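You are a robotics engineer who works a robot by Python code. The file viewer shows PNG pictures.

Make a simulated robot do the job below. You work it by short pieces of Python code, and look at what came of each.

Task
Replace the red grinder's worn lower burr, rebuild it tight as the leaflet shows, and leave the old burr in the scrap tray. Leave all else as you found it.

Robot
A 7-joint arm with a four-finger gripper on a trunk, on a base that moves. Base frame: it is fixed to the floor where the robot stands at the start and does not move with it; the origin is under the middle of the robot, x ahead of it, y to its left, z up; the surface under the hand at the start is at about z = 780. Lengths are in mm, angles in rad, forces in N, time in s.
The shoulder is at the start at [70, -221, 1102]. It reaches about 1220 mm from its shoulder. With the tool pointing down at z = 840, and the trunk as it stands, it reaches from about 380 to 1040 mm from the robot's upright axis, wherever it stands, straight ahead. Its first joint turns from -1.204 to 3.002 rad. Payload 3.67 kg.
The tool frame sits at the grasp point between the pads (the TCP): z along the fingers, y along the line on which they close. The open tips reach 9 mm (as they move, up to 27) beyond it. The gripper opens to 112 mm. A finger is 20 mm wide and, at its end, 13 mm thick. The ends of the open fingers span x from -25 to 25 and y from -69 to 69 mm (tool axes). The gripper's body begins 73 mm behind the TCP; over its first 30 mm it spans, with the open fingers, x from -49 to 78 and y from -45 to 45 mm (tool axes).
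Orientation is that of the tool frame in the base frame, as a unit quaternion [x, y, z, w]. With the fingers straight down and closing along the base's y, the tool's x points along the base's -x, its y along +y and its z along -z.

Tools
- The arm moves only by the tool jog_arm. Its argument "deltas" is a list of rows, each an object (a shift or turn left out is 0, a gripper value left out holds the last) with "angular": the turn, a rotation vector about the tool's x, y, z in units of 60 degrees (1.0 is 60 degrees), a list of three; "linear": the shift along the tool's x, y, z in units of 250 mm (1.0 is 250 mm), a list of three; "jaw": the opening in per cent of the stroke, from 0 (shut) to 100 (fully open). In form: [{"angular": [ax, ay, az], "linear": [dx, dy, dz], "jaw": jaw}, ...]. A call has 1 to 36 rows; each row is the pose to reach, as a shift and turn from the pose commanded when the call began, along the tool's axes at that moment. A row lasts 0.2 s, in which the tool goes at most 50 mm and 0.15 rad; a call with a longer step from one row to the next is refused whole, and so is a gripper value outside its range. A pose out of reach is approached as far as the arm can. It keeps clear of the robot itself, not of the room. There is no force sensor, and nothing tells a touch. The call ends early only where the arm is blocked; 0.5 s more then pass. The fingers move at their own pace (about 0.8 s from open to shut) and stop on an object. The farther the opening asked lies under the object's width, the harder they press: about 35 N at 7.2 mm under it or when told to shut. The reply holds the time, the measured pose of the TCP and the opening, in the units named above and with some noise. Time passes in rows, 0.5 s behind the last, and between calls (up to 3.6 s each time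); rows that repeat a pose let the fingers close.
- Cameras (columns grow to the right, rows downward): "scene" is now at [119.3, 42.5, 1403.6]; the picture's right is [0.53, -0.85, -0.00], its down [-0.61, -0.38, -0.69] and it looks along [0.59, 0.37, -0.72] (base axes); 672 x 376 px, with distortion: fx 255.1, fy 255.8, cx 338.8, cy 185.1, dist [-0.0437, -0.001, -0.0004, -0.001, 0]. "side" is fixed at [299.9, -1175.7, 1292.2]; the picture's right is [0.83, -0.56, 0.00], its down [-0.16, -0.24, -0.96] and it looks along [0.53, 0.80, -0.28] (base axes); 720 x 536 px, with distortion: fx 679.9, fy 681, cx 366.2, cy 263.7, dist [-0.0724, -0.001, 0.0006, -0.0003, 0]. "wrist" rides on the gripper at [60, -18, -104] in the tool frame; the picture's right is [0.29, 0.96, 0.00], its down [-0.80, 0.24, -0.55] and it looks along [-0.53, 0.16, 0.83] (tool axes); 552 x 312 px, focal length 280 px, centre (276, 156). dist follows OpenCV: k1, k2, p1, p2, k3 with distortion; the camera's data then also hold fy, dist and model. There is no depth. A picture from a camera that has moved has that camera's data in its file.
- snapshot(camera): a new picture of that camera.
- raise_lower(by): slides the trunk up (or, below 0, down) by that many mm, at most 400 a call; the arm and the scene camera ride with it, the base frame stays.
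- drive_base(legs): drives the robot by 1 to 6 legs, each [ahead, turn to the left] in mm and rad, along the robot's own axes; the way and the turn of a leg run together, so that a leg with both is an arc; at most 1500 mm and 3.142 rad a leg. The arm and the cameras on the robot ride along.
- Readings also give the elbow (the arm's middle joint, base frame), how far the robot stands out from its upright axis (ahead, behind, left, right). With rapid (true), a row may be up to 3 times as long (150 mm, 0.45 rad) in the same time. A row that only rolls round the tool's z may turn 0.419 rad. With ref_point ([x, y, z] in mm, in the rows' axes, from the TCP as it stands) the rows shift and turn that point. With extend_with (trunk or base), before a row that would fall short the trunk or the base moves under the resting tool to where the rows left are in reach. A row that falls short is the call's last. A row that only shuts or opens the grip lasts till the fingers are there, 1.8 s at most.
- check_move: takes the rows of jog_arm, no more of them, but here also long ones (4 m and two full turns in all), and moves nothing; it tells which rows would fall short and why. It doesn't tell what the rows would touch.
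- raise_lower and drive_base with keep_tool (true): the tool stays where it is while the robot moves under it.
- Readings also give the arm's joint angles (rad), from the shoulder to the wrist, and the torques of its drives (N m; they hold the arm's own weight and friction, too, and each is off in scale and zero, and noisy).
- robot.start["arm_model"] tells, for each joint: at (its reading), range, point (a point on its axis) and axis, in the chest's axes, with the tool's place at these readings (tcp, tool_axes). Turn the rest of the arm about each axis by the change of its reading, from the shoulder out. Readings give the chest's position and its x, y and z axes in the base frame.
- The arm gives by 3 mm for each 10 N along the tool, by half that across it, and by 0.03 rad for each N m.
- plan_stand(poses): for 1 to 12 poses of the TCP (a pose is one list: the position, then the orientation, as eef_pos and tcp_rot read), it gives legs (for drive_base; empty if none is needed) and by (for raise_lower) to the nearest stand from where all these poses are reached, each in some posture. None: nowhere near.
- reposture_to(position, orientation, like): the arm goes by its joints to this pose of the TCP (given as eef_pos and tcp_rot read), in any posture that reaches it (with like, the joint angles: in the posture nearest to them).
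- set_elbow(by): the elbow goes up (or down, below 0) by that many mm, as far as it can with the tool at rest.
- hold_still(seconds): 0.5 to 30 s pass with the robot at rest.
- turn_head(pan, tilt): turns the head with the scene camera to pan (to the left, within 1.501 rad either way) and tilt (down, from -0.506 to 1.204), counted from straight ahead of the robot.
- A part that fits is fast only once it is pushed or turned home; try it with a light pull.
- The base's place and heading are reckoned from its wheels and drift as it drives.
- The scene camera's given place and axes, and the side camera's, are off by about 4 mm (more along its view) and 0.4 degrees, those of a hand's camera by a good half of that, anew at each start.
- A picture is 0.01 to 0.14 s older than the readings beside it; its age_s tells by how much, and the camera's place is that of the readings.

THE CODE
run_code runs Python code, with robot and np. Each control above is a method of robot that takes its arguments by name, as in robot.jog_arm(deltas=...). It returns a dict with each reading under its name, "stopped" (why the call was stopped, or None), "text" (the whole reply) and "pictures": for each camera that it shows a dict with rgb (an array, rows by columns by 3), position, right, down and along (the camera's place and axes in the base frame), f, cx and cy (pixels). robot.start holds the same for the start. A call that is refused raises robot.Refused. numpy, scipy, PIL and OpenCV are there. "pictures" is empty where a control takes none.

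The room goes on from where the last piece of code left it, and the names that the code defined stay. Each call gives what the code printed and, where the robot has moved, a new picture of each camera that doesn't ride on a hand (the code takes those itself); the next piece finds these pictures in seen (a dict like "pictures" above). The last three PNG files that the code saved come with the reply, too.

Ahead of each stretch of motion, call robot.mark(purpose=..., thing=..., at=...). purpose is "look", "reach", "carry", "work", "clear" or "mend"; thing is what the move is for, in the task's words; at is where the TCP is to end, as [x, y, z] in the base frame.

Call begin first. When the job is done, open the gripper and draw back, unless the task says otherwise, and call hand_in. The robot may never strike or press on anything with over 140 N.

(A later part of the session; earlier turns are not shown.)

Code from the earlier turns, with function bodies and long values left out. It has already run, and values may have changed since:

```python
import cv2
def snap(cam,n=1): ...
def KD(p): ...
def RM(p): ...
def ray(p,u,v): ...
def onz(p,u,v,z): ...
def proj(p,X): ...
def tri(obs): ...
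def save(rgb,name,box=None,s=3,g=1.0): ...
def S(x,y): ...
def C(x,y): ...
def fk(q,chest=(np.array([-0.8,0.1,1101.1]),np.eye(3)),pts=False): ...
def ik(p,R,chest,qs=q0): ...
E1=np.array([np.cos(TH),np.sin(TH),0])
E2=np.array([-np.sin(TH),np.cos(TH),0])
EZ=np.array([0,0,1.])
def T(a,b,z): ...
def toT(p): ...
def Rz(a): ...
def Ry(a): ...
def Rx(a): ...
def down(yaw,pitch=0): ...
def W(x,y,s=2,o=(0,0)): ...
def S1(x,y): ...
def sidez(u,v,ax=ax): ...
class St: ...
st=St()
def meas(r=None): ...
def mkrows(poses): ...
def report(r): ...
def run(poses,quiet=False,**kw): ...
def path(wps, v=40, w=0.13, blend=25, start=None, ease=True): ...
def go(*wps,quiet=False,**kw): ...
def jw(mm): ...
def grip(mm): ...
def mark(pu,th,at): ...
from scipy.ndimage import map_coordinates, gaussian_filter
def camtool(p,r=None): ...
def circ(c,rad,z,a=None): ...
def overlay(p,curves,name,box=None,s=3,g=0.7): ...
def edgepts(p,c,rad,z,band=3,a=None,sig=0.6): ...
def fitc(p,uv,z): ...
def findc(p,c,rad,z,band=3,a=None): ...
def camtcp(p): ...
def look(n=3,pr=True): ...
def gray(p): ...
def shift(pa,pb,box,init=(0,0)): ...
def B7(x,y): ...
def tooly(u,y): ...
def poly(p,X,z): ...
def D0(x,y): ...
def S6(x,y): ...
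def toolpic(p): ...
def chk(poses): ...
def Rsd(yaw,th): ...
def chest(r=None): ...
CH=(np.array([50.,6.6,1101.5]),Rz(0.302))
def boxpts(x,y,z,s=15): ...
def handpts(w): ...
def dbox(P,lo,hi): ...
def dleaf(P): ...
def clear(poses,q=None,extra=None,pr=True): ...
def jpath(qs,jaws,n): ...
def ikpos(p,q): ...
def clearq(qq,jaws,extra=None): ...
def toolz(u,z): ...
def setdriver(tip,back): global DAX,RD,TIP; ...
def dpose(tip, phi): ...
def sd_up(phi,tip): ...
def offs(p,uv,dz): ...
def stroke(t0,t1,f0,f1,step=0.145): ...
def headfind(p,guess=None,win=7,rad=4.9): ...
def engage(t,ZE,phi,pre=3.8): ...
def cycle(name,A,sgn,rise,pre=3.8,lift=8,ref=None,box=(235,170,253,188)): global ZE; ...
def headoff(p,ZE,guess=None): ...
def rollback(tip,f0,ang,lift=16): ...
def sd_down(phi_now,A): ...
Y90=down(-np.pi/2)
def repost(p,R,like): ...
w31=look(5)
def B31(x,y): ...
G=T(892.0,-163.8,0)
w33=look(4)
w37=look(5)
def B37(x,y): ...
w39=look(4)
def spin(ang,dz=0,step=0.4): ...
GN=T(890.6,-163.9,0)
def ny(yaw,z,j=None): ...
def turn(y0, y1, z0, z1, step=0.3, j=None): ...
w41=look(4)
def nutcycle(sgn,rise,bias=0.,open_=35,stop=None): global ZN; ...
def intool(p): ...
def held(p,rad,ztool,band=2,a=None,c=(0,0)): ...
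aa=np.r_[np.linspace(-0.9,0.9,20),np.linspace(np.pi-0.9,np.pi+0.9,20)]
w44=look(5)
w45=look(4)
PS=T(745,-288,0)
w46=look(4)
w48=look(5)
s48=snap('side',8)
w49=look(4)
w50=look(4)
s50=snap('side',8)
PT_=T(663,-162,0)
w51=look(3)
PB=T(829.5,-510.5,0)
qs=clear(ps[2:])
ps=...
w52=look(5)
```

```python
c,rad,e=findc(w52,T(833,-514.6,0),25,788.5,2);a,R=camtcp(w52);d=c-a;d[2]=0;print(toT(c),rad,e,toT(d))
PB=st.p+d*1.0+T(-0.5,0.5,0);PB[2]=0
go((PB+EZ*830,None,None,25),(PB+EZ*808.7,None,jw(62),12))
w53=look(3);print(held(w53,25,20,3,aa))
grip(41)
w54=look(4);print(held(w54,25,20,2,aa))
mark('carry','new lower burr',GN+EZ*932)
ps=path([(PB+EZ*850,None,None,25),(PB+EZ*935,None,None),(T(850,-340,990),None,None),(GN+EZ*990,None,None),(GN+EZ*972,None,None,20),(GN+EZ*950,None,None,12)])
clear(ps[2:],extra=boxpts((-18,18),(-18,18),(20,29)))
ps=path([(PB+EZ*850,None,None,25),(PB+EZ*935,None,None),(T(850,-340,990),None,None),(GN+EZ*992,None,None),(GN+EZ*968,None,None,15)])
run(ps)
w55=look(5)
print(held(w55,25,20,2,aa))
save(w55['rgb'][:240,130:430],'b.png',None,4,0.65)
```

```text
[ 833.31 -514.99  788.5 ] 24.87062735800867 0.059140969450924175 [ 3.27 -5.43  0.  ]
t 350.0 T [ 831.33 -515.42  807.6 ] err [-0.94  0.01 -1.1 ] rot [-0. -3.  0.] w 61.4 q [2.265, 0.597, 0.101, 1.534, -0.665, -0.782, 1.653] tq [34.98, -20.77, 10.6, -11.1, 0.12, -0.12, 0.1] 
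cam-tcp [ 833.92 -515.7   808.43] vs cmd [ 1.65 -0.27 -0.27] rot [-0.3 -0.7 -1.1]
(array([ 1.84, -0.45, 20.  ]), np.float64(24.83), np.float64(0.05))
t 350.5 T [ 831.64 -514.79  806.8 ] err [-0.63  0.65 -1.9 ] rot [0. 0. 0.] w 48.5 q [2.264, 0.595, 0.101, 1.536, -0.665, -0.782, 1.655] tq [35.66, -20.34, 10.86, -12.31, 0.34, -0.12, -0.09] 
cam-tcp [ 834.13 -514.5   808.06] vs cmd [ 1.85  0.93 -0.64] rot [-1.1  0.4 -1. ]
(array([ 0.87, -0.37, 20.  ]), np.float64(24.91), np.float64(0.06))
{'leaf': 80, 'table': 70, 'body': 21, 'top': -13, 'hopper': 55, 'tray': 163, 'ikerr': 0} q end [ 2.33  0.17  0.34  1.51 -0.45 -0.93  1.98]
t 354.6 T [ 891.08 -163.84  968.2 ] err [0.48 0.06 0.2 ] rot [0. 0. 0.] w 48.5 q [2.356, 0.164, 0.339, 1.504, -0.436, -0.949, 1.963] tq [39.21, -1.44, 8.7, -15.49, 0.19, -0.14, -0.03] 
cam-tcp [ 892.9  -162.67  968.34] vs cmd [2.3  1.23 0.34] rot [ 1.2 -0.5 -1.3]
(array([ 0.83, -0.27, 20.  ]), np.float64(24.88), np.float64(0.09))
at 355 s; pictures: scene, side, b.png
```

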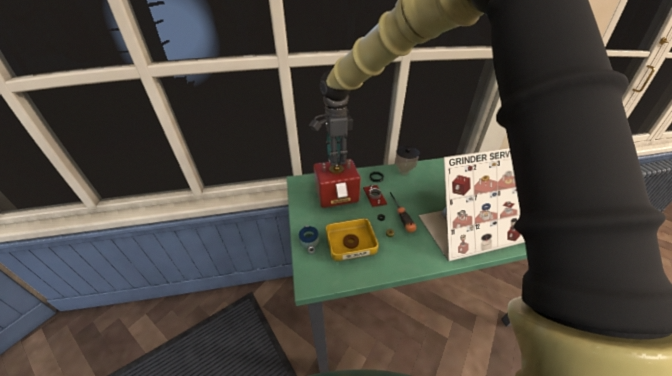

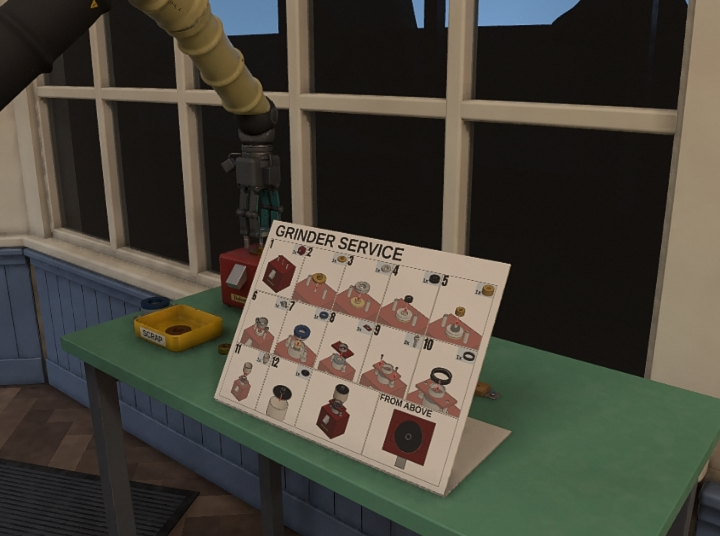

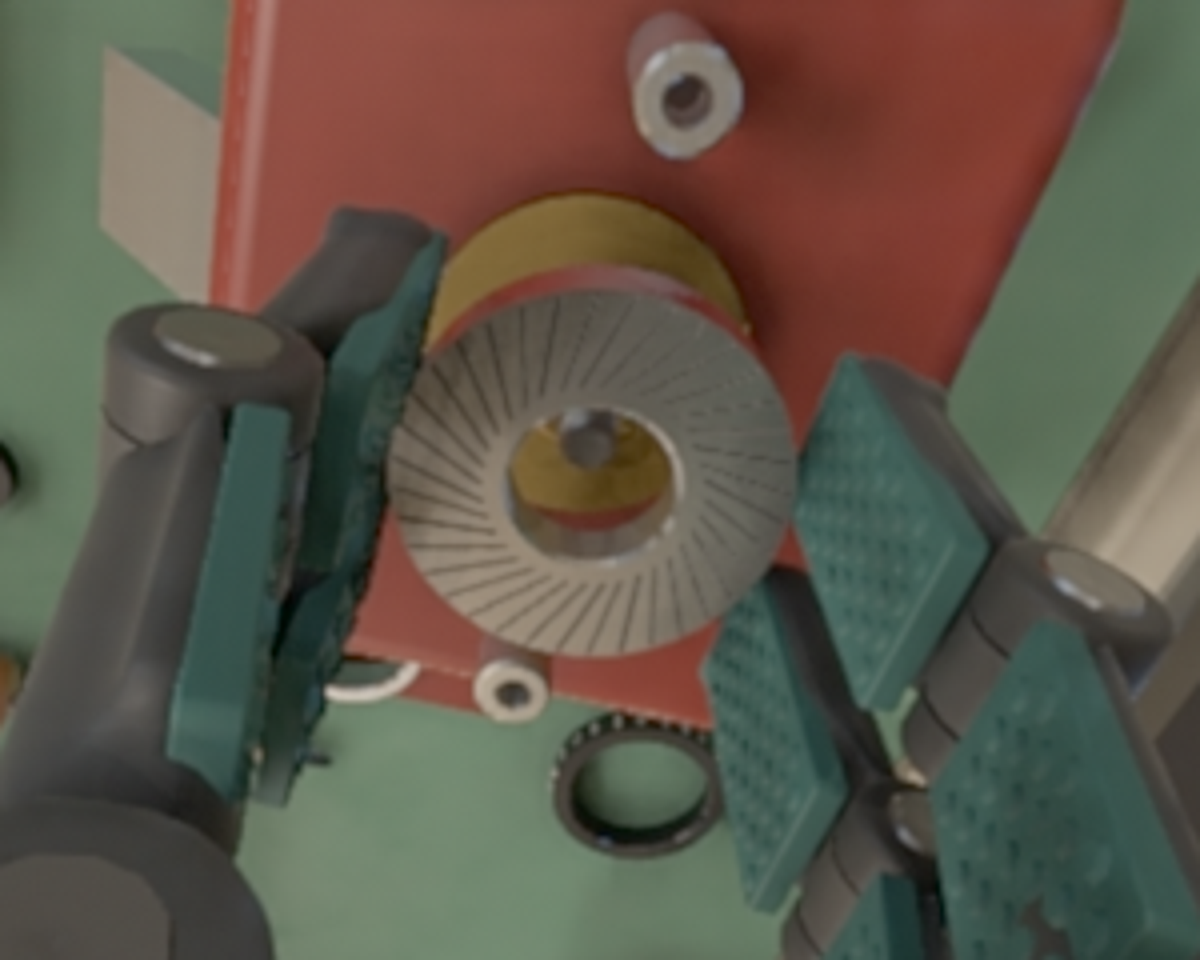

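```python
POSTS=[T(890.8,-119.9,932),T(893.2,-207.6,932)]
def locate(p,pr=True,band=2.5,zs=932):
    cs=[];rs=[]
    for g in POSTS:
        c,rad,e=findc(p,g,2.7,zs,1.6) if False else findc(p,g,6,zs,band)
        cs.append(c);rs.append((round(rad,2),round(e,2)))
    o=p['position'];k=87.7/np.linalg.norm(cs[0]-cs[1]);cs=[o+(c-o)*k for c in cs]
    m=(cs[0]+cs[1])/2;v=toT(cs[0]-cs[1]);a,R=camtcp(p)
    if pr: print('axis by cam',toT(m),'yaw',round(np.arctan2(-v[0],v[1]),4),'rel TCP',toT(m-a),rs)
    return m-a,R,np.arctan2(-v[0],v[1])
for nm,w_ in (('w37',w37),('w39',w39),('w41',w41),('w44',w44),('w45',w45),('w46',w46),('w48',w48),('w49',w49),('w50',w50),('w55',w55)):
    print(nm,end=' ');locate(w_)
```

```text
w37 axis by cam [ 892.33 -163.91  929.74] yaw 0.0107 rel TCP [ -1.09  -1.27 -48.39] [(np.float64(6.04), np.float64(0.11)), (np.float64(4.47), np.float64(0.32))]
w39 axis by cam [ 892.16 -164.16  930.42] yaw 0.0246 rel TCP [ -0.33  -0.48 -17.29] [(np.float64(6.1), np.float64(0.09)), (np.float64(5.92), np.float64(0.11))]
w41 axis by cam [ 890.94 -163.69  931.73] yaw 0.0276 rel TCP [  0.17   0.26 -16.7 ] [(np.float64(5.49), np.float64(0.09)), (np.float64(5.73), np.float64(0.05))]
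w44 axis by cam [ 890.63 -161.61  929.09] yaw 0.023 rel TCP [ -0.03  -0.58 -44.17] [(np.float64(4.76), np.float64(0.31)), (np.float64(5.8), np.float64(0.1))]
w45 axis by cam [ 890.65 -163.63  931.43] yaw 0.0291 rel TCP [ 0.06  1.79 -9.67] [(np.float64(5.63), np.float64(0.11)), (np.float64(5.72), np.float64(0.05))]
w46 axis by cam [ 892.42 -163.82  931.9 ] yaw 0.0321 rel TCP [  1.52   1.74 -31.49] [(np.float64(3.97), np.float64(0.23)), (np.float64(4.6), np.float64(0.41))]
w48 axis by cam [ 891.54 -165.68  927.34] yaw 0.0342 rel TCP [  0.75  -1.2  -40.52] [(np.float64(6.02), np.float64(0.1)), (np.float64(4.67), np.float64(0.21))]
w49 axis by cam [ 892.98 -164.15  929.82] yaw 0.0278 rel TCP [ 0.86 -1.44 -3.24] [(np.float64(6.06), np.float64(0.05)), (np.float64(6.16), np.float64(0.09))]
w50 axis by cam [ 893.2  -164.34  931.23] yaw 0.0647 rel TCP [  1.05  -0.14 -12.69] [(np.float64(6.08), np.float64(0.09)), (np.float64(5.57), np.float64(0.38))]
w55 axis by cam [ 892.04 -163.2   931.62] yaw 0.0211 rel TCP [ -0.86  -0.52 -36.71] [(np.float64(6.17), np.float64(0.09)), (np.float64(5.71), np.float64(0.12))]
at 355 s; pictures: none, as the robot has not moved
```

```python
def plane(p,c,half,res=0.2):
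    g=np.arange(-half,half+1e-6,res);A,B=np.meshgrid(g,g,indexing='ij')
    X=c+A[...,None]*E1+B[...,None]*E2;uv=proj(p,X.reshape(-1,3))
    im=np.stack([map_coordinates(p['rgb'][...,k],[uv[:,1],uv[:,0]],order=3,mode='nearest') for k in range(3)],-1).reshape(*A.shape,3)
    return im,g
def findpost(p,c):
    im,g=plane(p,c,9.6);f=np.sqrt(np.clip(im[...,1:].mean(2),0,255)).astype(np.float32)
    t=np.arange(-5.2,5.21,0.2);rr=np.hypot(*np.meshgrid(t,t));k=((rr>3.1)&(rr<5.0))/((rr>3.1)&(rr<5.0)).sum()-(rr<2.4)/(rr<2.4).sum()
    s=cv2.matchTemplate(f,k.astype(np.float32),cv2.TM_CCORR);i,j=np.unravel_index(s.argmax(),s.shape)
    c=c+g[i+26]*E1+g[j+26]*E2
    c2,rad,e=findc(p,c,2.7,c[2],0.9)
    return (c2 if np.linalg.norm(c2-c)<0.7 else c),round(rad,2),round(float(s.max()),1)
def locate(p,pr=True):
    o=[findpost(p,g) for g in POSTS];cs=[x[0] for x in o]
    k=87.7/np.linalg.norm(cs[0]-cs[1]);cs=[p['position']+(c-p['position'])*k for c in cs]
    m=(cs[0]+cs[1])/2;v=toT(cs[0]-cs[1]);a,R=camtcp(p)
    if pr: print('axis by cam',toT(m),'yaw',round(np.arctan2(-v[0],v[1]),4),'rel TCP',toT(m-a),[(float(x[1]),x[2]) for x in o])
    return m-a,R,np.arctan2(-v[0],v[1])
for nm,w_ in (('w31',w31),('w33',w33),('w37',w37),('w39',w39),('w41',w41),('w44',w44),('w45',w45),('w46',w46),('w48',w48),('w49',w49),('w50',w50),('w55',w55)):
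    print(nm,end=' ');locate(w_)
```

```text
w31 axis by cam [ 892.08 -164.19  931.41] yaw 0.0303 rel TCP [ -1.58  -0.05 -52.32] [(2.7, 4.4), (2.5, 5.2)]
w33 axis by cam [ 891.77 -163.86  931.9 ] yaw 0.0258 rel TCP [-0.9  -0.95 -2.29] [(2.88, 4.6), (2.72, 5.0)]
w37 axis by cam [ 893.15 -163.72  932.12] yaw 0.0286 rel TCP [ -0.27  -1.08 -46.01] [(2.73, 4.2), (2.52, 5.2)]
w39 axis by cam [ 892.18 -164.27  931.14] yaw 0.0273 rel TCP [ -0.3   -0.59 -16.58] [(2.84, 4.1), (2.6, 5.4)]
w41 axis by cam [ 890.91 -163.2   931.2 ] yaw 0.0271 rel TCP [  0.15   0.74 -17.22] [(2.54, 6.7), (2.82, 5.8)]
w44 axis by cam [ 890.85 -161.58  932.51] yaw 0.0289 rel TCP [  0.19  -0.55 -40.75] [(2.47, 6.9), (2.79, 5.8)]
w45 axis by cam [ 890.71 -163.12  931.12] yaw 0.0262 rel TCP [ 0.12  2.3  -9.99] [(2.56, 6.4), (2.83, 5.8)]
w46 axis by cam [ 890.55 -163.45  931.35] yaw 0.0282 rel TCP [ -0.35   2.1  -32.04] [(2.53, 6.2), (2.77, 5.8)]
w48 axis by cam [ 891.05 -165.34  931.  ] yaw 0.0291 rel TCP [  0.26  -0.86 -36.87] [(2.71, 4.7), (2.55, 5.1)]
w49 axis by cam [ 892.82 -164.21  930.75] yaw 0.026 rel TCP [ 0.7 -1.5 -2.3] [(2.84, 4.3), (2.65, 4.9)]
w50 axis by cam [ 891.68 -164.56  931.31] yaw 0.0271 rel TCP [ -0.47  -0.36 -12.61] [(2.84, 4.4), (2.69, 5.2)]
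w55 axis by cam [ 892.28 -163.3   931.88] yaw 0.027 rel TCP [ -0.62  -0.62 -36.46] [(2.8, 4.1), (2.57, 5.0)]
at 355 s; pictures: none, as the robot has not moved
```

```python
POSTS=[T(890.6,-119.9,931.3),T(893.0,-207.6,931.3)]
def align(p,hc):
    rel,R,yaw=locate(p);d=rel-R@np.array(hc,float);print('part to axis',toT(d));dz=d[2];d[2]=0;return d,dz
HB=[1.2,-0.3,19.3]
d,dz=align(w55,HB)
go((st.p+d-EZ*8,None,None,10),(np.r_[(st.p+d)[:2],942.0],None,None,10))
w56=look(5);d,dz=align(w56,HB)
save(w56['rgb'][:240,130:430],'b.png',None,4,0.65)
```

```text
axis by cam [ 892.28 -163.3   931.88] yaw 0.027 rel TCP [ -0.62  -0.62 -36.46] [(2.81, 4.1), (2.58, 5.0)]
part to axis [ -0.33  -1.84 -17.16]
t 355.9 T [ 891.27 -166.53  942.  ] err [ 1.   -0.78 -0.  ] rot [0. 0. 0.] w 48.5 q [2.327, 0.166, 0.335, 1.515, -0.452, -0.913, 1.972] tq [39.85, -1.09, 8.84, -15.11, 0.05, 0.0, -0.01] 
cam-tcp [ 892.74 -165.83  941.85] vs cmd [ 2.47 -0.08 -0.15] rot [ 0.3  1.9 -0.9]
axis by cam [ 892.75 -165.18  932.24] yaw 0.0287 rel TCP [ 0.01  0.65 -9.61] [(2.93, 3.9), (2.73, 5.0)]
part to axis [ 0.34 -0.55  9.69]
at 356 s; pictures: scene, side, b.png
```

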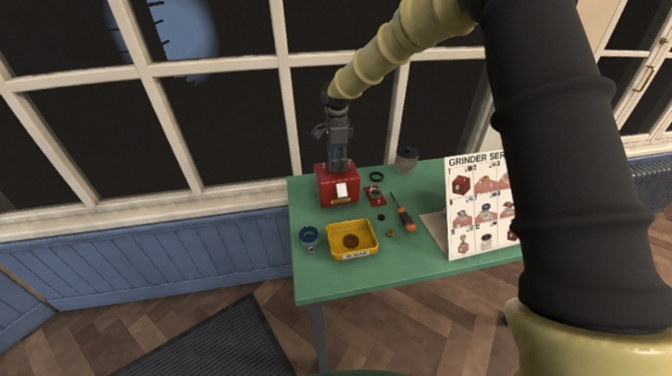

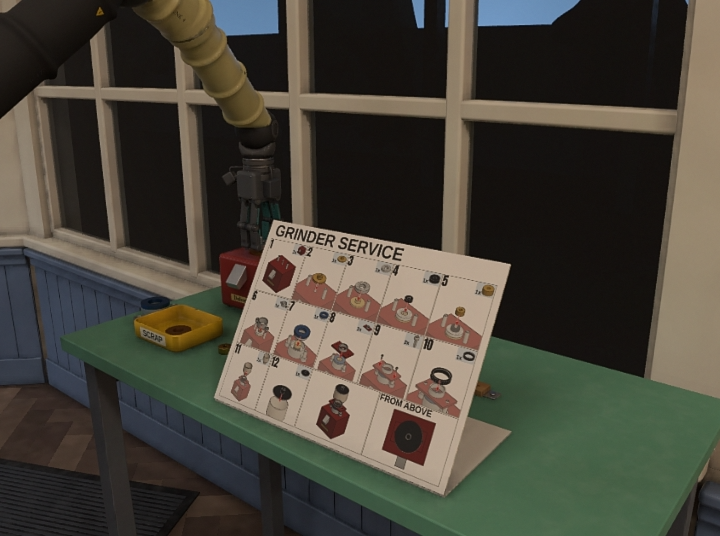

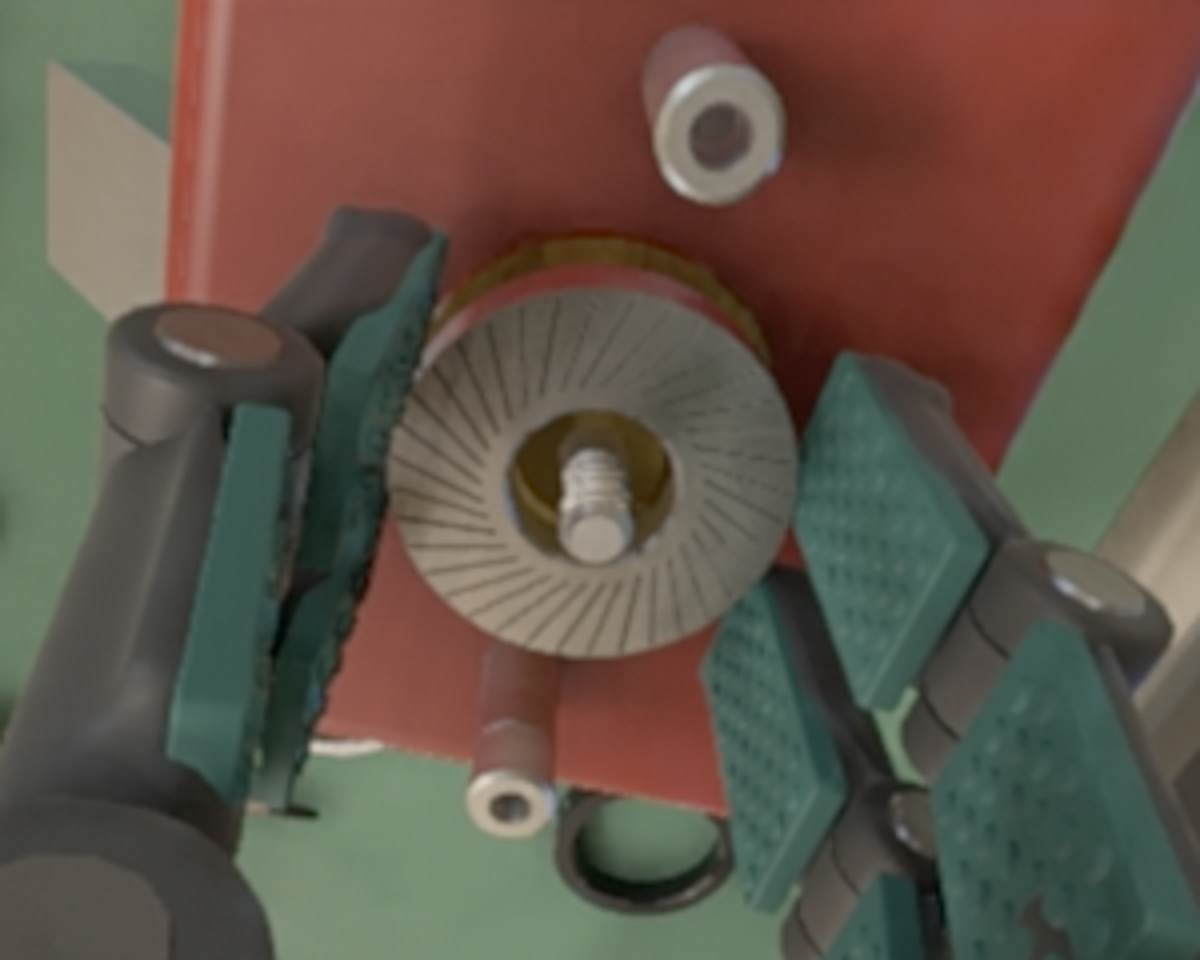

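```python
p=st.p+d*0.7
go((np.r_[p[:2],930.0],None,None,4))
w57=look(5);d,dz=align(w57,HB);print(held(w57,25,19.3,2,aa))
save(w57['rgb'][:240,130:430],'b.png',None,4,0.65)
```

```text
t 357.0 T [ 889.55 -165.35  932.5 ] err [-0.96  0.78  2.5 ] rot [-0. -3.  0.] w 48.5 q [2.318, 0.162, 0.33, 1.518, -0.452, -0.897, 1.972] tq [35.7, -1.84, 7.55, -12.06, 0.21, -0.06, -0.02] 
cam-tcp [ 891.14 -164.97  933.36] vs cmd [0.63 1.16 3.36] rot [ 0.9 -0.5 -1.1]
axis by cam [ 891.44 -163.92  932.21] yaw 0.0281 rel TCP [ 0.3   1.05 -1.15] [(2.96, 3.9), (2.7, 5.0)]
part to axis [ 0.59 -0.17 18.15]
(array([ 1.19, -0.4 , 19.3 ]), np.float64(24.84), np.float64(0.05))
at 357 s; pictures: scene, side, b.png
```

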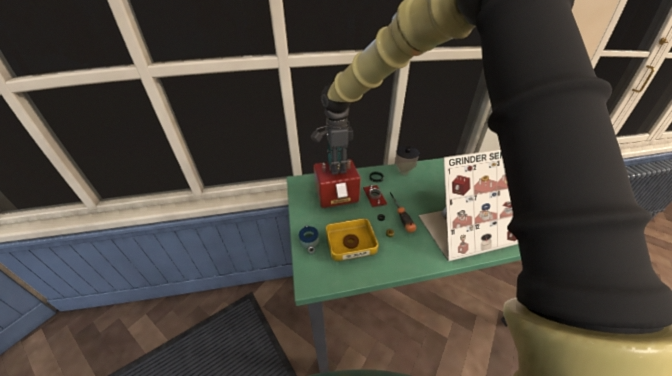

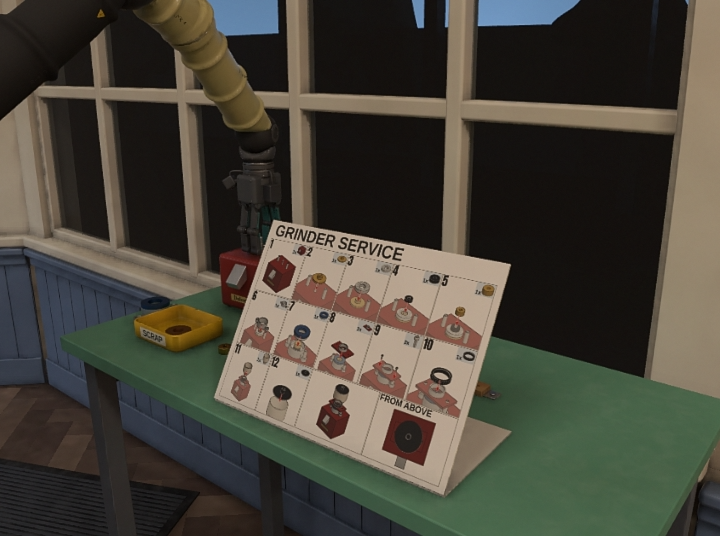

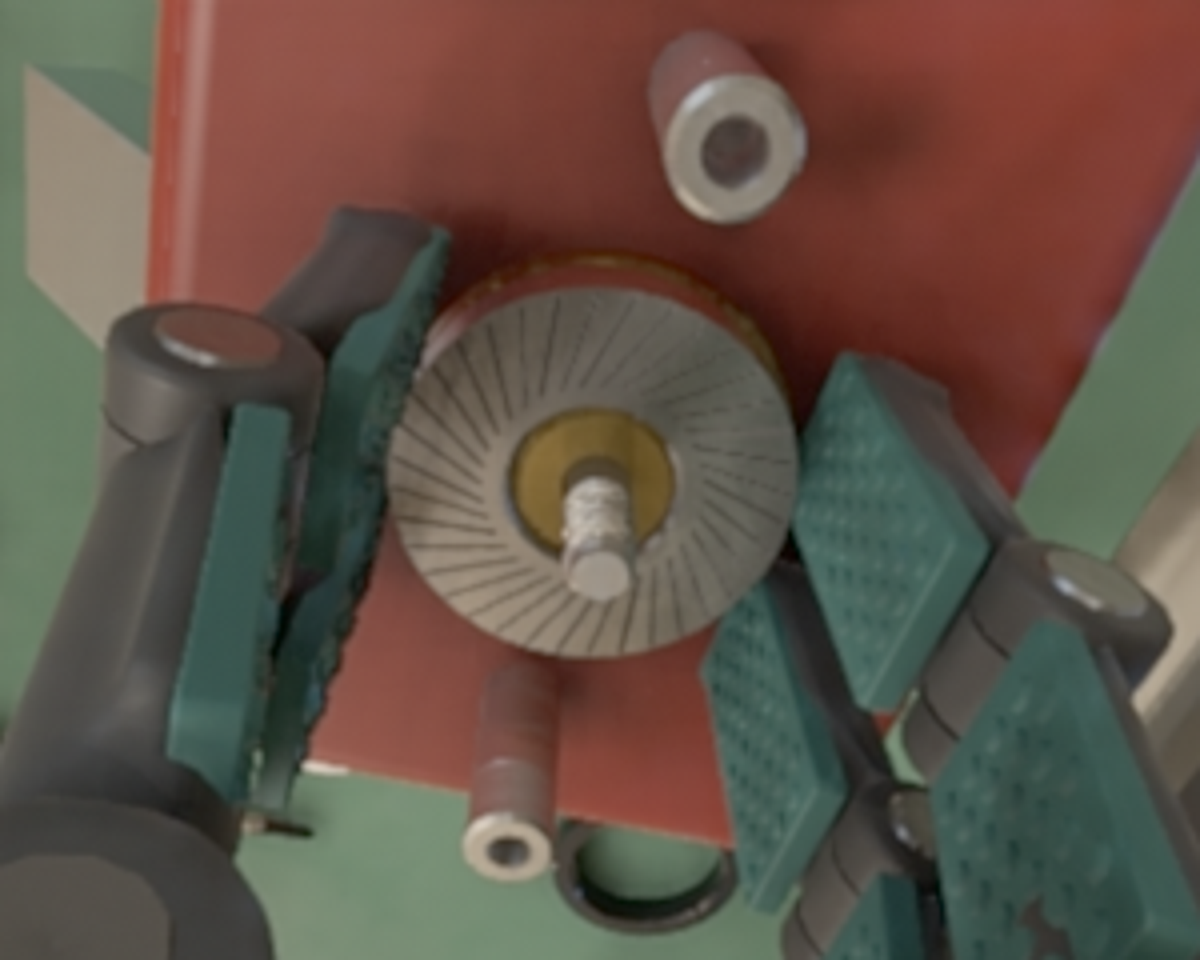

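```python
mark('clear','new lower burr',GN+EZ*968)
run([(st.p+EZ*2,st.R,jw(60))],quiet=True)
go((GN+EZ*970,None,jw(65),20),quiet=True)
w58=look(5);s58=snap('side',8)
def partz(p,rad,z,a=None,band=1.5):
    rel,R,yaw=locate(p,False);a0,_=camtcp(p);m=a0+rel;out=[]
    c,r_,e=findc(p,m,rad,m[2]-z,band,a);print('  centre rel axis',toT(c-m),'rad',round(r_,2),round(e,2))
partz(w48,24.8,19);partz(w58,24.8,19)
save(np.concatenate([s48['rgb'][225:267,240:275],s58['rgb'][225:267,240:275]],1),'a.png',None,18,0.5)
mark('reach','black spacer',PS+EZ*809)
ps=path([(GN+EZ*988,None,None,25),(T(785,-258,968),down(-0.5),jw(40)),(PS+EZ*895,down(0),None),(PS+EZ*835,None,None,30)],w=0.14)
clear(ps[1:]);run(ps)
w59=look(4)
c,rad,e=findc(w59,PS,12.7,788,3);a,R=camtcp(w59);print(toT(c),rad,e,toT(c-a))
overlay(w59,[circ(c,rad,788)],'b.png',(170,0,400,200),4,0.55)
```

```text
cam-tcp [ 892.36 -162.54  968.15] vs cmd [ 1.76  1.36 -1.85] rot [ 1.2 -1.3 -0.1]
  centre rel axis [ -0.69   0.68 -19.  ] rad 24.82 0.08
  centre rel axis [ -0.55  -0.24 -19.  ] rad 25.11 0.05
{'leaf': 59, 'table': 28, 'body': 12, 'top': 15, 'hopper': 163, 'tray': 17, 'ikerr': 0} q end [ 2.32  0.59  0.4   1.93 -1.07 -0.8   0.75]
t 363.6 T [ 746.72 -286.24  833.8 ] err [ 1.72  1.76 -1.2 ] rot [ 2.  2. -2.] w 39.9 q [2.314, 0.586, 0.403, 1.923, -1.07, -0.806, 0.754] tq [32.42, -13.57, 16.06, -7.85, 0.36, -0.08, -0.12] 
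cam-tcp [ 748.11 -286.05  834.13] vs cmd [ 3.11  1.95 -0.87] rot [-0.2 -0.5 -2.6]
[ 744.7  -287.93  788.  ] 12.667864467753827 0.1201834300220117 [ -3.42  -1.88 -46.13]
at 364 s; pictures: scene, side, a.png, b.png
```

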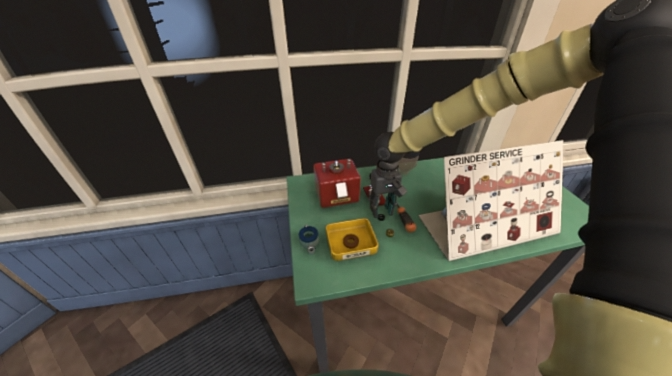

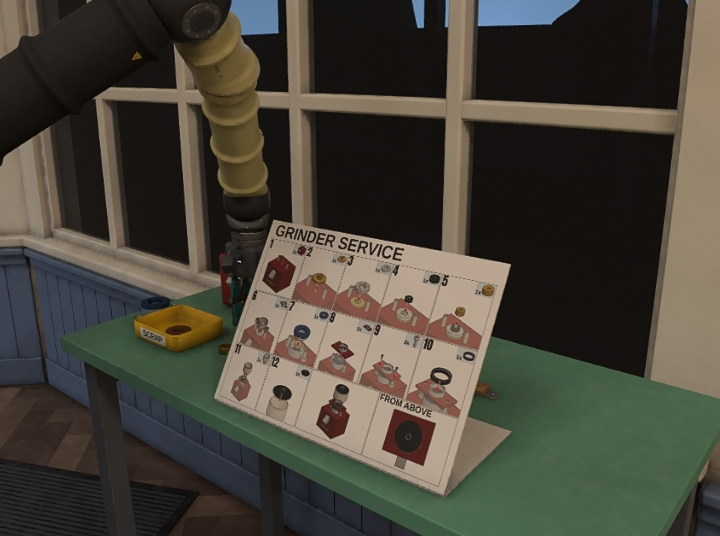

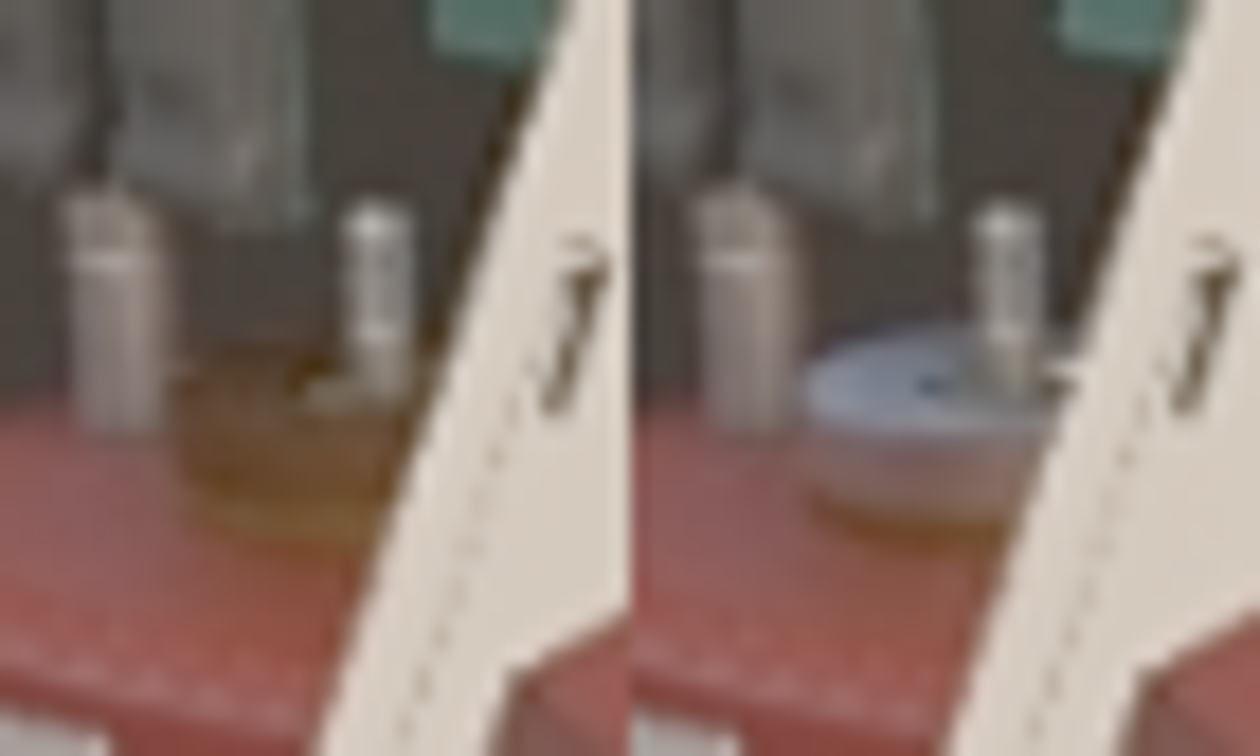

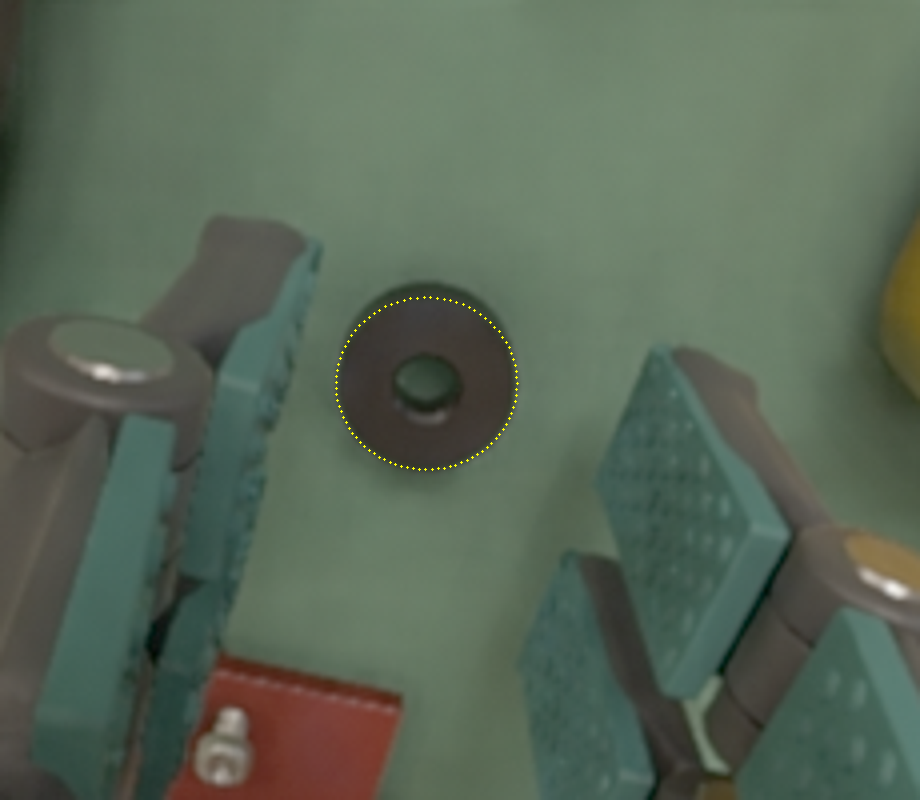

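```python
ims=[]
for w_ in (w48,w58):
    rel,R,yaw=locate(w_,False);m=camtcp(w_)[0]+rel
    im,g=plane(w_,m-EZ*19,32,0.1);ims.append(im)
    for nm,rad,z,a in (('hub',9.6,19,np.linspace(0.2,2.9,30)),('carrier low edge',25,31.5,np.linspace(0.8,2.0,20))):
        pts=edgepts(w_,m,rad,m[2]-z,1.2,a);X=np.array([onz(w_,u,v,m[2]-z) for u,v in pts]);print(nm,np.median(np.linalg.norm((X-m)[:,:2],axis=1)).round(2))
save(np.concatenate(ims,1),'a.png',None,1.1,0.6)
```

```text
hub 10.02
carrier low edge 24.24
hub 10.08
carrier low edge 24.85
at 364 s; pictures: a.png
```

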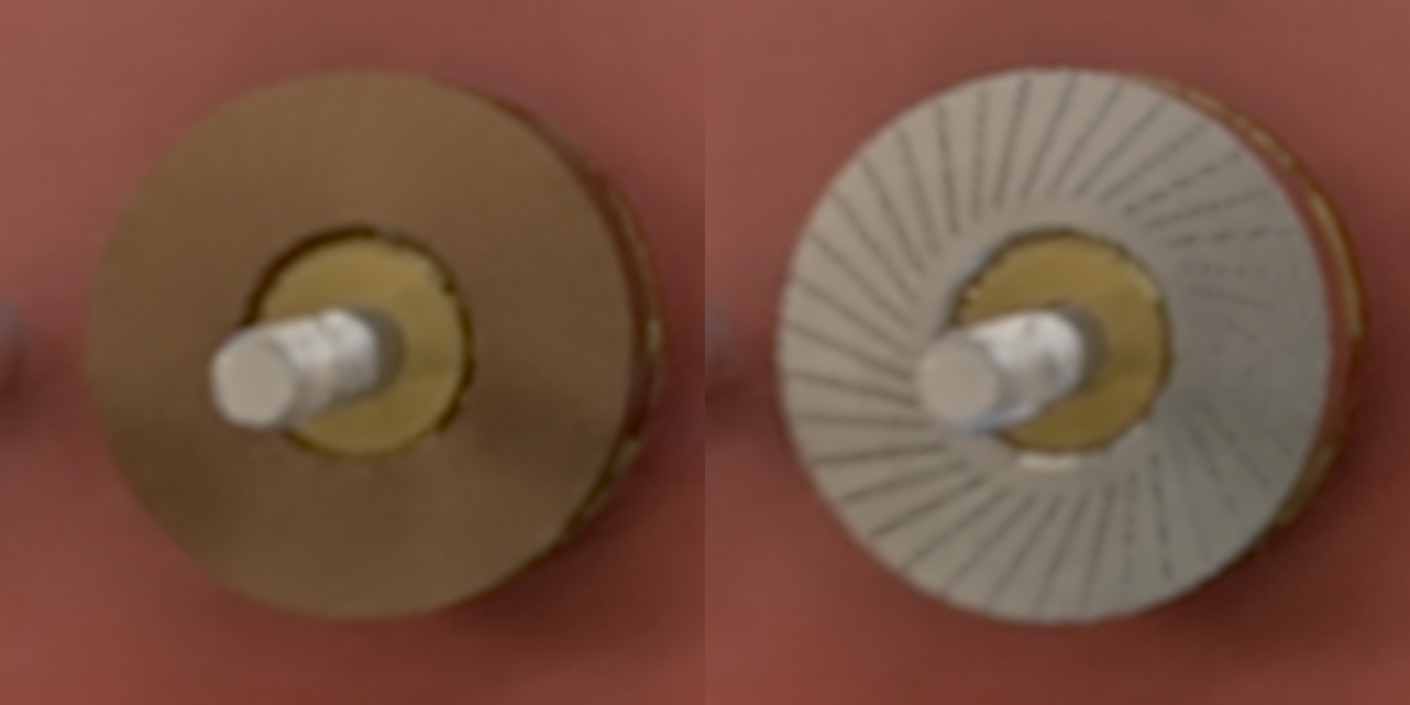

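```python
ims=[]
for w_,z in ((w50,21.0),(w51,21.0),(w55,19.0),(w54,19.0)):
    q=intool(w_);im,g=plane(q,-EZ*z,34,0.1);ims.append(im[:220,140:540])
save(np.concatenate([np.concatenate(ims[:2],1),np.concatenate(ims[2:],1)],0),'a.png',None,1.7,0.55)
import matplotlib;matplotlib.use('Agg');import matplotlib.pyplot as plt
fig,axs=plt.subplots(3,2,figsize=(13,9))
for ax_,(nm,w_,z) in zip(axs.ravel(),(('old lifted',w50,21.),('new lifted',w55,19.),('old seated',w49,21.),('new seated',w57,19.),('old tray',w51,21.),('new table',w54,19.))):
    q=intool(w_);c,r_,e=findc(q,np.zeros(3),24.8,-z,2,aa);rs=np.arange(21,33,0.1);dirn=q['position']-c;dirn[2]=0;a0=np.arctan2(dirn@E2,dirn@E1);pr=0
    for da in np.linspace(-.15,.15,7):
        uv=proj(q,c+rs[:,None]*(np.cos(a0+da)*E1+np.sin(a0+da)*E2));pr=pr+np.stack([map_coordinates(w_['rgb'][...,k],[uv[:,1],uv[:,0]],order=3) for k in range(3)],1)/7
    for k,cc in enumerate('rgb'): ax_.plot(rs-r_,pr[:,k],cc)
    ax_.set_title(nm+' r=%.2f D=%.1f H=%.1f'%(r_,np.linalg.norm(dirn),q['position'][2]+z));ax_.grid()
plt.tight_layout();plt.savefig('b.png',dpi=90)
```

```text
Traceback (most recent call last):
  File "code77", line 6, in <module>
    import matplotlib;matplotlib.use('Agg');import matplotlib.pyplot as plt
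    ^^^^^^^^^^^^^^^^^
ModuleNotFoundError: No module named 'matplotlib'
at 364 s; pictures: a.png
```

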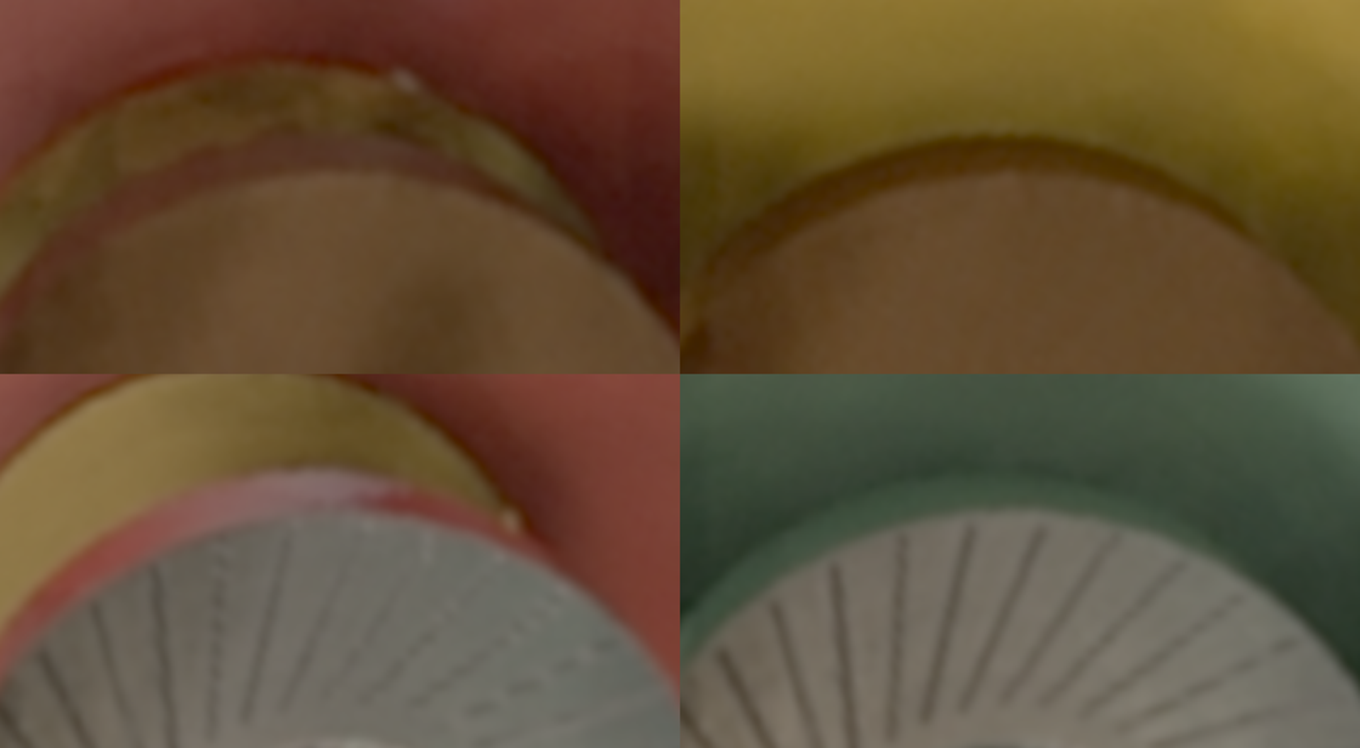

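```python
go((T(744.0,-288.3,808.9),None,jw(36),12))
grip(15)
w60=look(4);print([held(w60,12.7,z,1.5,np.r_[np.linspace(-1.0,1.0,20),np.linspace(np.pi-1.2,np.pi+1.2,20)]) for z in (19.5,21)])
mark('carry','black spacer',GN+EZ*942)
ps=path([(PS+EZ*840,None,None,25),(PS+EZ*900,None,None),(T(785,-258,968),down(0.5),None),(GN+EZ*988,down(np.pi/2),None),(GN+EZ*967,None,None,12)],w=0.14)
clear(ps[2:]);run(ps)
w61=look(5);locate(w61)
overlay(intool(w61),[circ(np.zeros(3),12.7,-20.5),circ(np.zeros(3),4.4,-20.5)],'b.png',(220,50,340,170),8,0.55)
```

```text
t 364.8 T [ 744.43 -287.82  806.5 ] err [ 0.43  0.48 -2.4 ] rot [ 1.  4. -2.] w 35.8 q [2.281, 0.572, 0.384, 1.922, -1.089, -0.761, 0.768] tq [32.54, -12.74, 14.67, -7.77, 0.1, -0.13, 0.02] 
t 365.6 T [ 745.03 -287.59  806.3 ] err [ 1.03  0.71 -2.6 ] rot [ 1.  4. -2.] w 21.9 q [2.279, 0.571, 0.384, 1.922, -1.087, -0.759, 0.768] tq [32.39, -12.47, 14.96, -7.05, 0.24, -0.03, -0.09] 
cam-tcp [ 746.52 -287.25  807.48] vs cmd [ 2.52  1.05 -1.42] rot [ 1.9  1.  -4.1]
[(array([-0.48, -0.43, 19.5 ]), np.float64(12.6), np.float64(0.11)), (array([-1.22, -0.23, 21.  ]), np.float64(12.77), np.float64(0.11))]
{'leaf': 84, 'table': 78, 'body': 21, 'top': 6, 'hopper': 172, 'tray': 52, 'ikerr': 0} q end [ 2.13  0.48  0.86  1.51 -1.02 -1.23 -0.83]
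t 369.6 T [ 890.51 -163.66  967.7 ] err [-0.09  0.24  0.7 ] rot [-3.  0.  2.] w 21.9 q [2.122, 0.485, 0.871, 1.504, -1.03, -1.237, -0.827] tq [40.05, -5.52, 20.12, -9.38, 0.26, -0.16, -0.02] 
cam-tcp [ 889.95 -163.71  966.48] vs cmd [-0.65  0.19 -0.52] rot [-2.8  2.6  2.2]
axis by cam [ 889.74 -162.3   930.9 ] yaw 0.0283 rel TCP [ -0.21   1.41 -35.59] [(2.52, 6.7), (2.79, 5.8)]
at 370 s; pictures: scene, side, b.png
```

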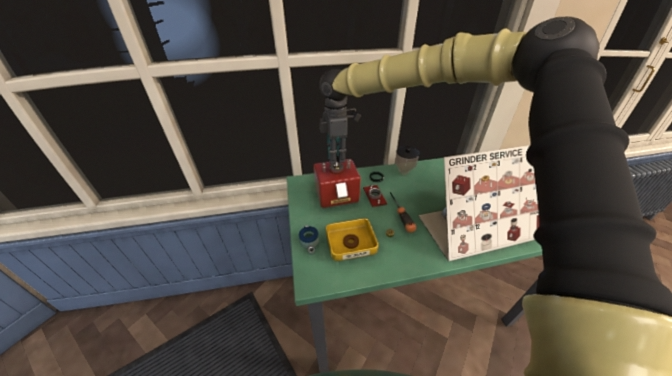

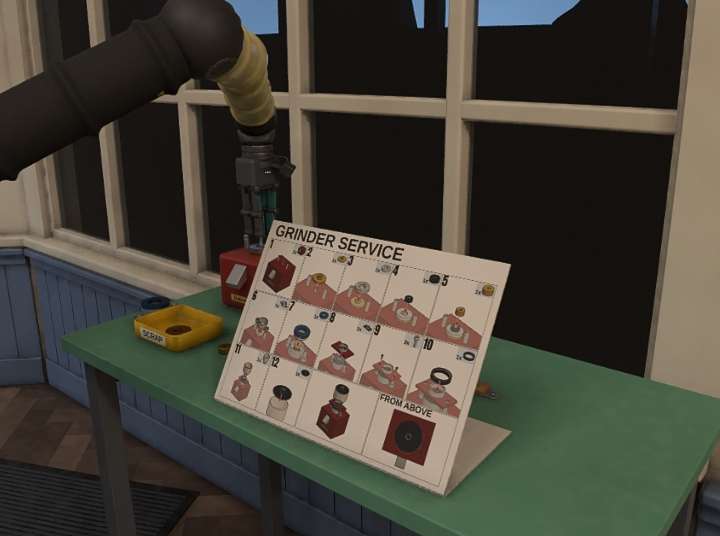

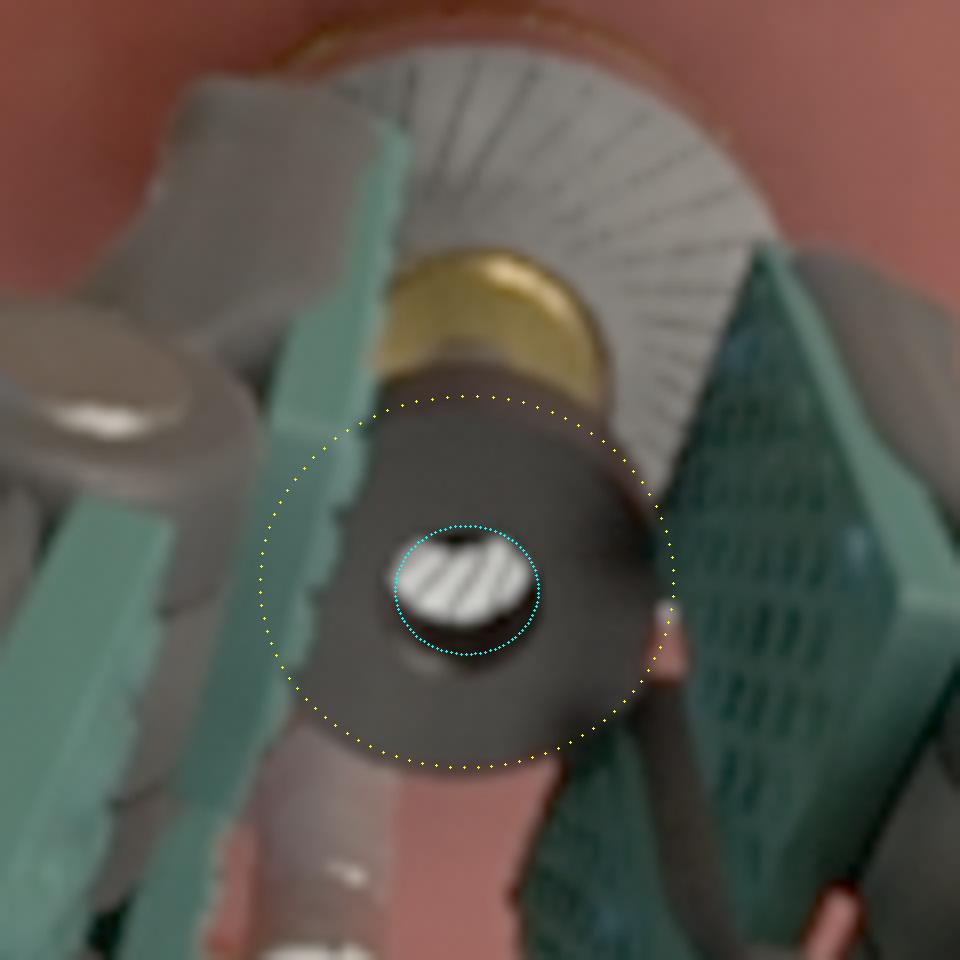

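```python
HS=[-0.2,-0.5,19.0]
d,dz=align(w61,HS)
go((np.r_[(st.p+d)[:2],962.0],None,None,6))
w62=look(5);d,dz=align(w62,HS)
if np.linalg.norm(d)<1.3:
    p=st.p+d*0.8
    go((np.r_[p[:2],960.5],None,None,3),(np.r_[p[:2],955],None,None,4))
    w63=look(4);d,dz=align(w63,HS)
    save(w63['rgb'],'b.png',(200,20,360,190),6,0.55)
```

```text
axis by cam [ 889.74 -162.3   930.9 ] yaw 0.0283 rel TCP [ -0.21   1.41 -35.59] [(2.52, 6.7), (2.79, 5.8)]
part to axis [ -0.66   1.26 -16.58]
t 370.6 T [ 888.12 -162.27  962.3 ] err [-1.82  0.37  0.3 ] rot [-3.  0.  2.] w 21.9 q [2.121, 0.485, 0.866, 1.513, -1.033, -1.227, -0.82] tq [38.82, -4.64, 19.48, -9.1, 0.35, -0.22, 0.05] 
cam-tcp [ 889.35 -163.73  962.86] vs cmd [-0.59 -1.09  0.86] rot [-4.2  0.8  0. ]
axis by cam [ 891.08 -163.33  932.31] yaw 0.0263 rel TCP [  1.72   0.4  -30.55] [(2.55, 6.8), (2.8, 5.8)]
part to axis [  1.24   0.28 -11.55]
t 371.6 T [ 890.35 -163.82  955.7 ] err [-0.58 -1.4   0.7 ] rot [-3.  0.  2.] w 21.9 q [2.114, 0.482, 0.862, 1.508, -1.035, -1.222, -0.824] tq [39.03, -5.47, 20.75, -9.34, 0.0, -0.01, 0.0] 
cam-tcp [ 890.99 -164.08  956.14] vs cmd [ 0.06 -1.66  1.14] rot [-3.   1.2  1. ]
axis by cam [ 890.8  -163.06  931.63] yaw 0.0266 rel TCP [ -0.18   1.02 -24.51] [(2.54, 6.5), (2.83, 5.7)]
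part to axis [-0.66  0.87 -5.51]
at 372 s; pictures: scene, side, b.png
```

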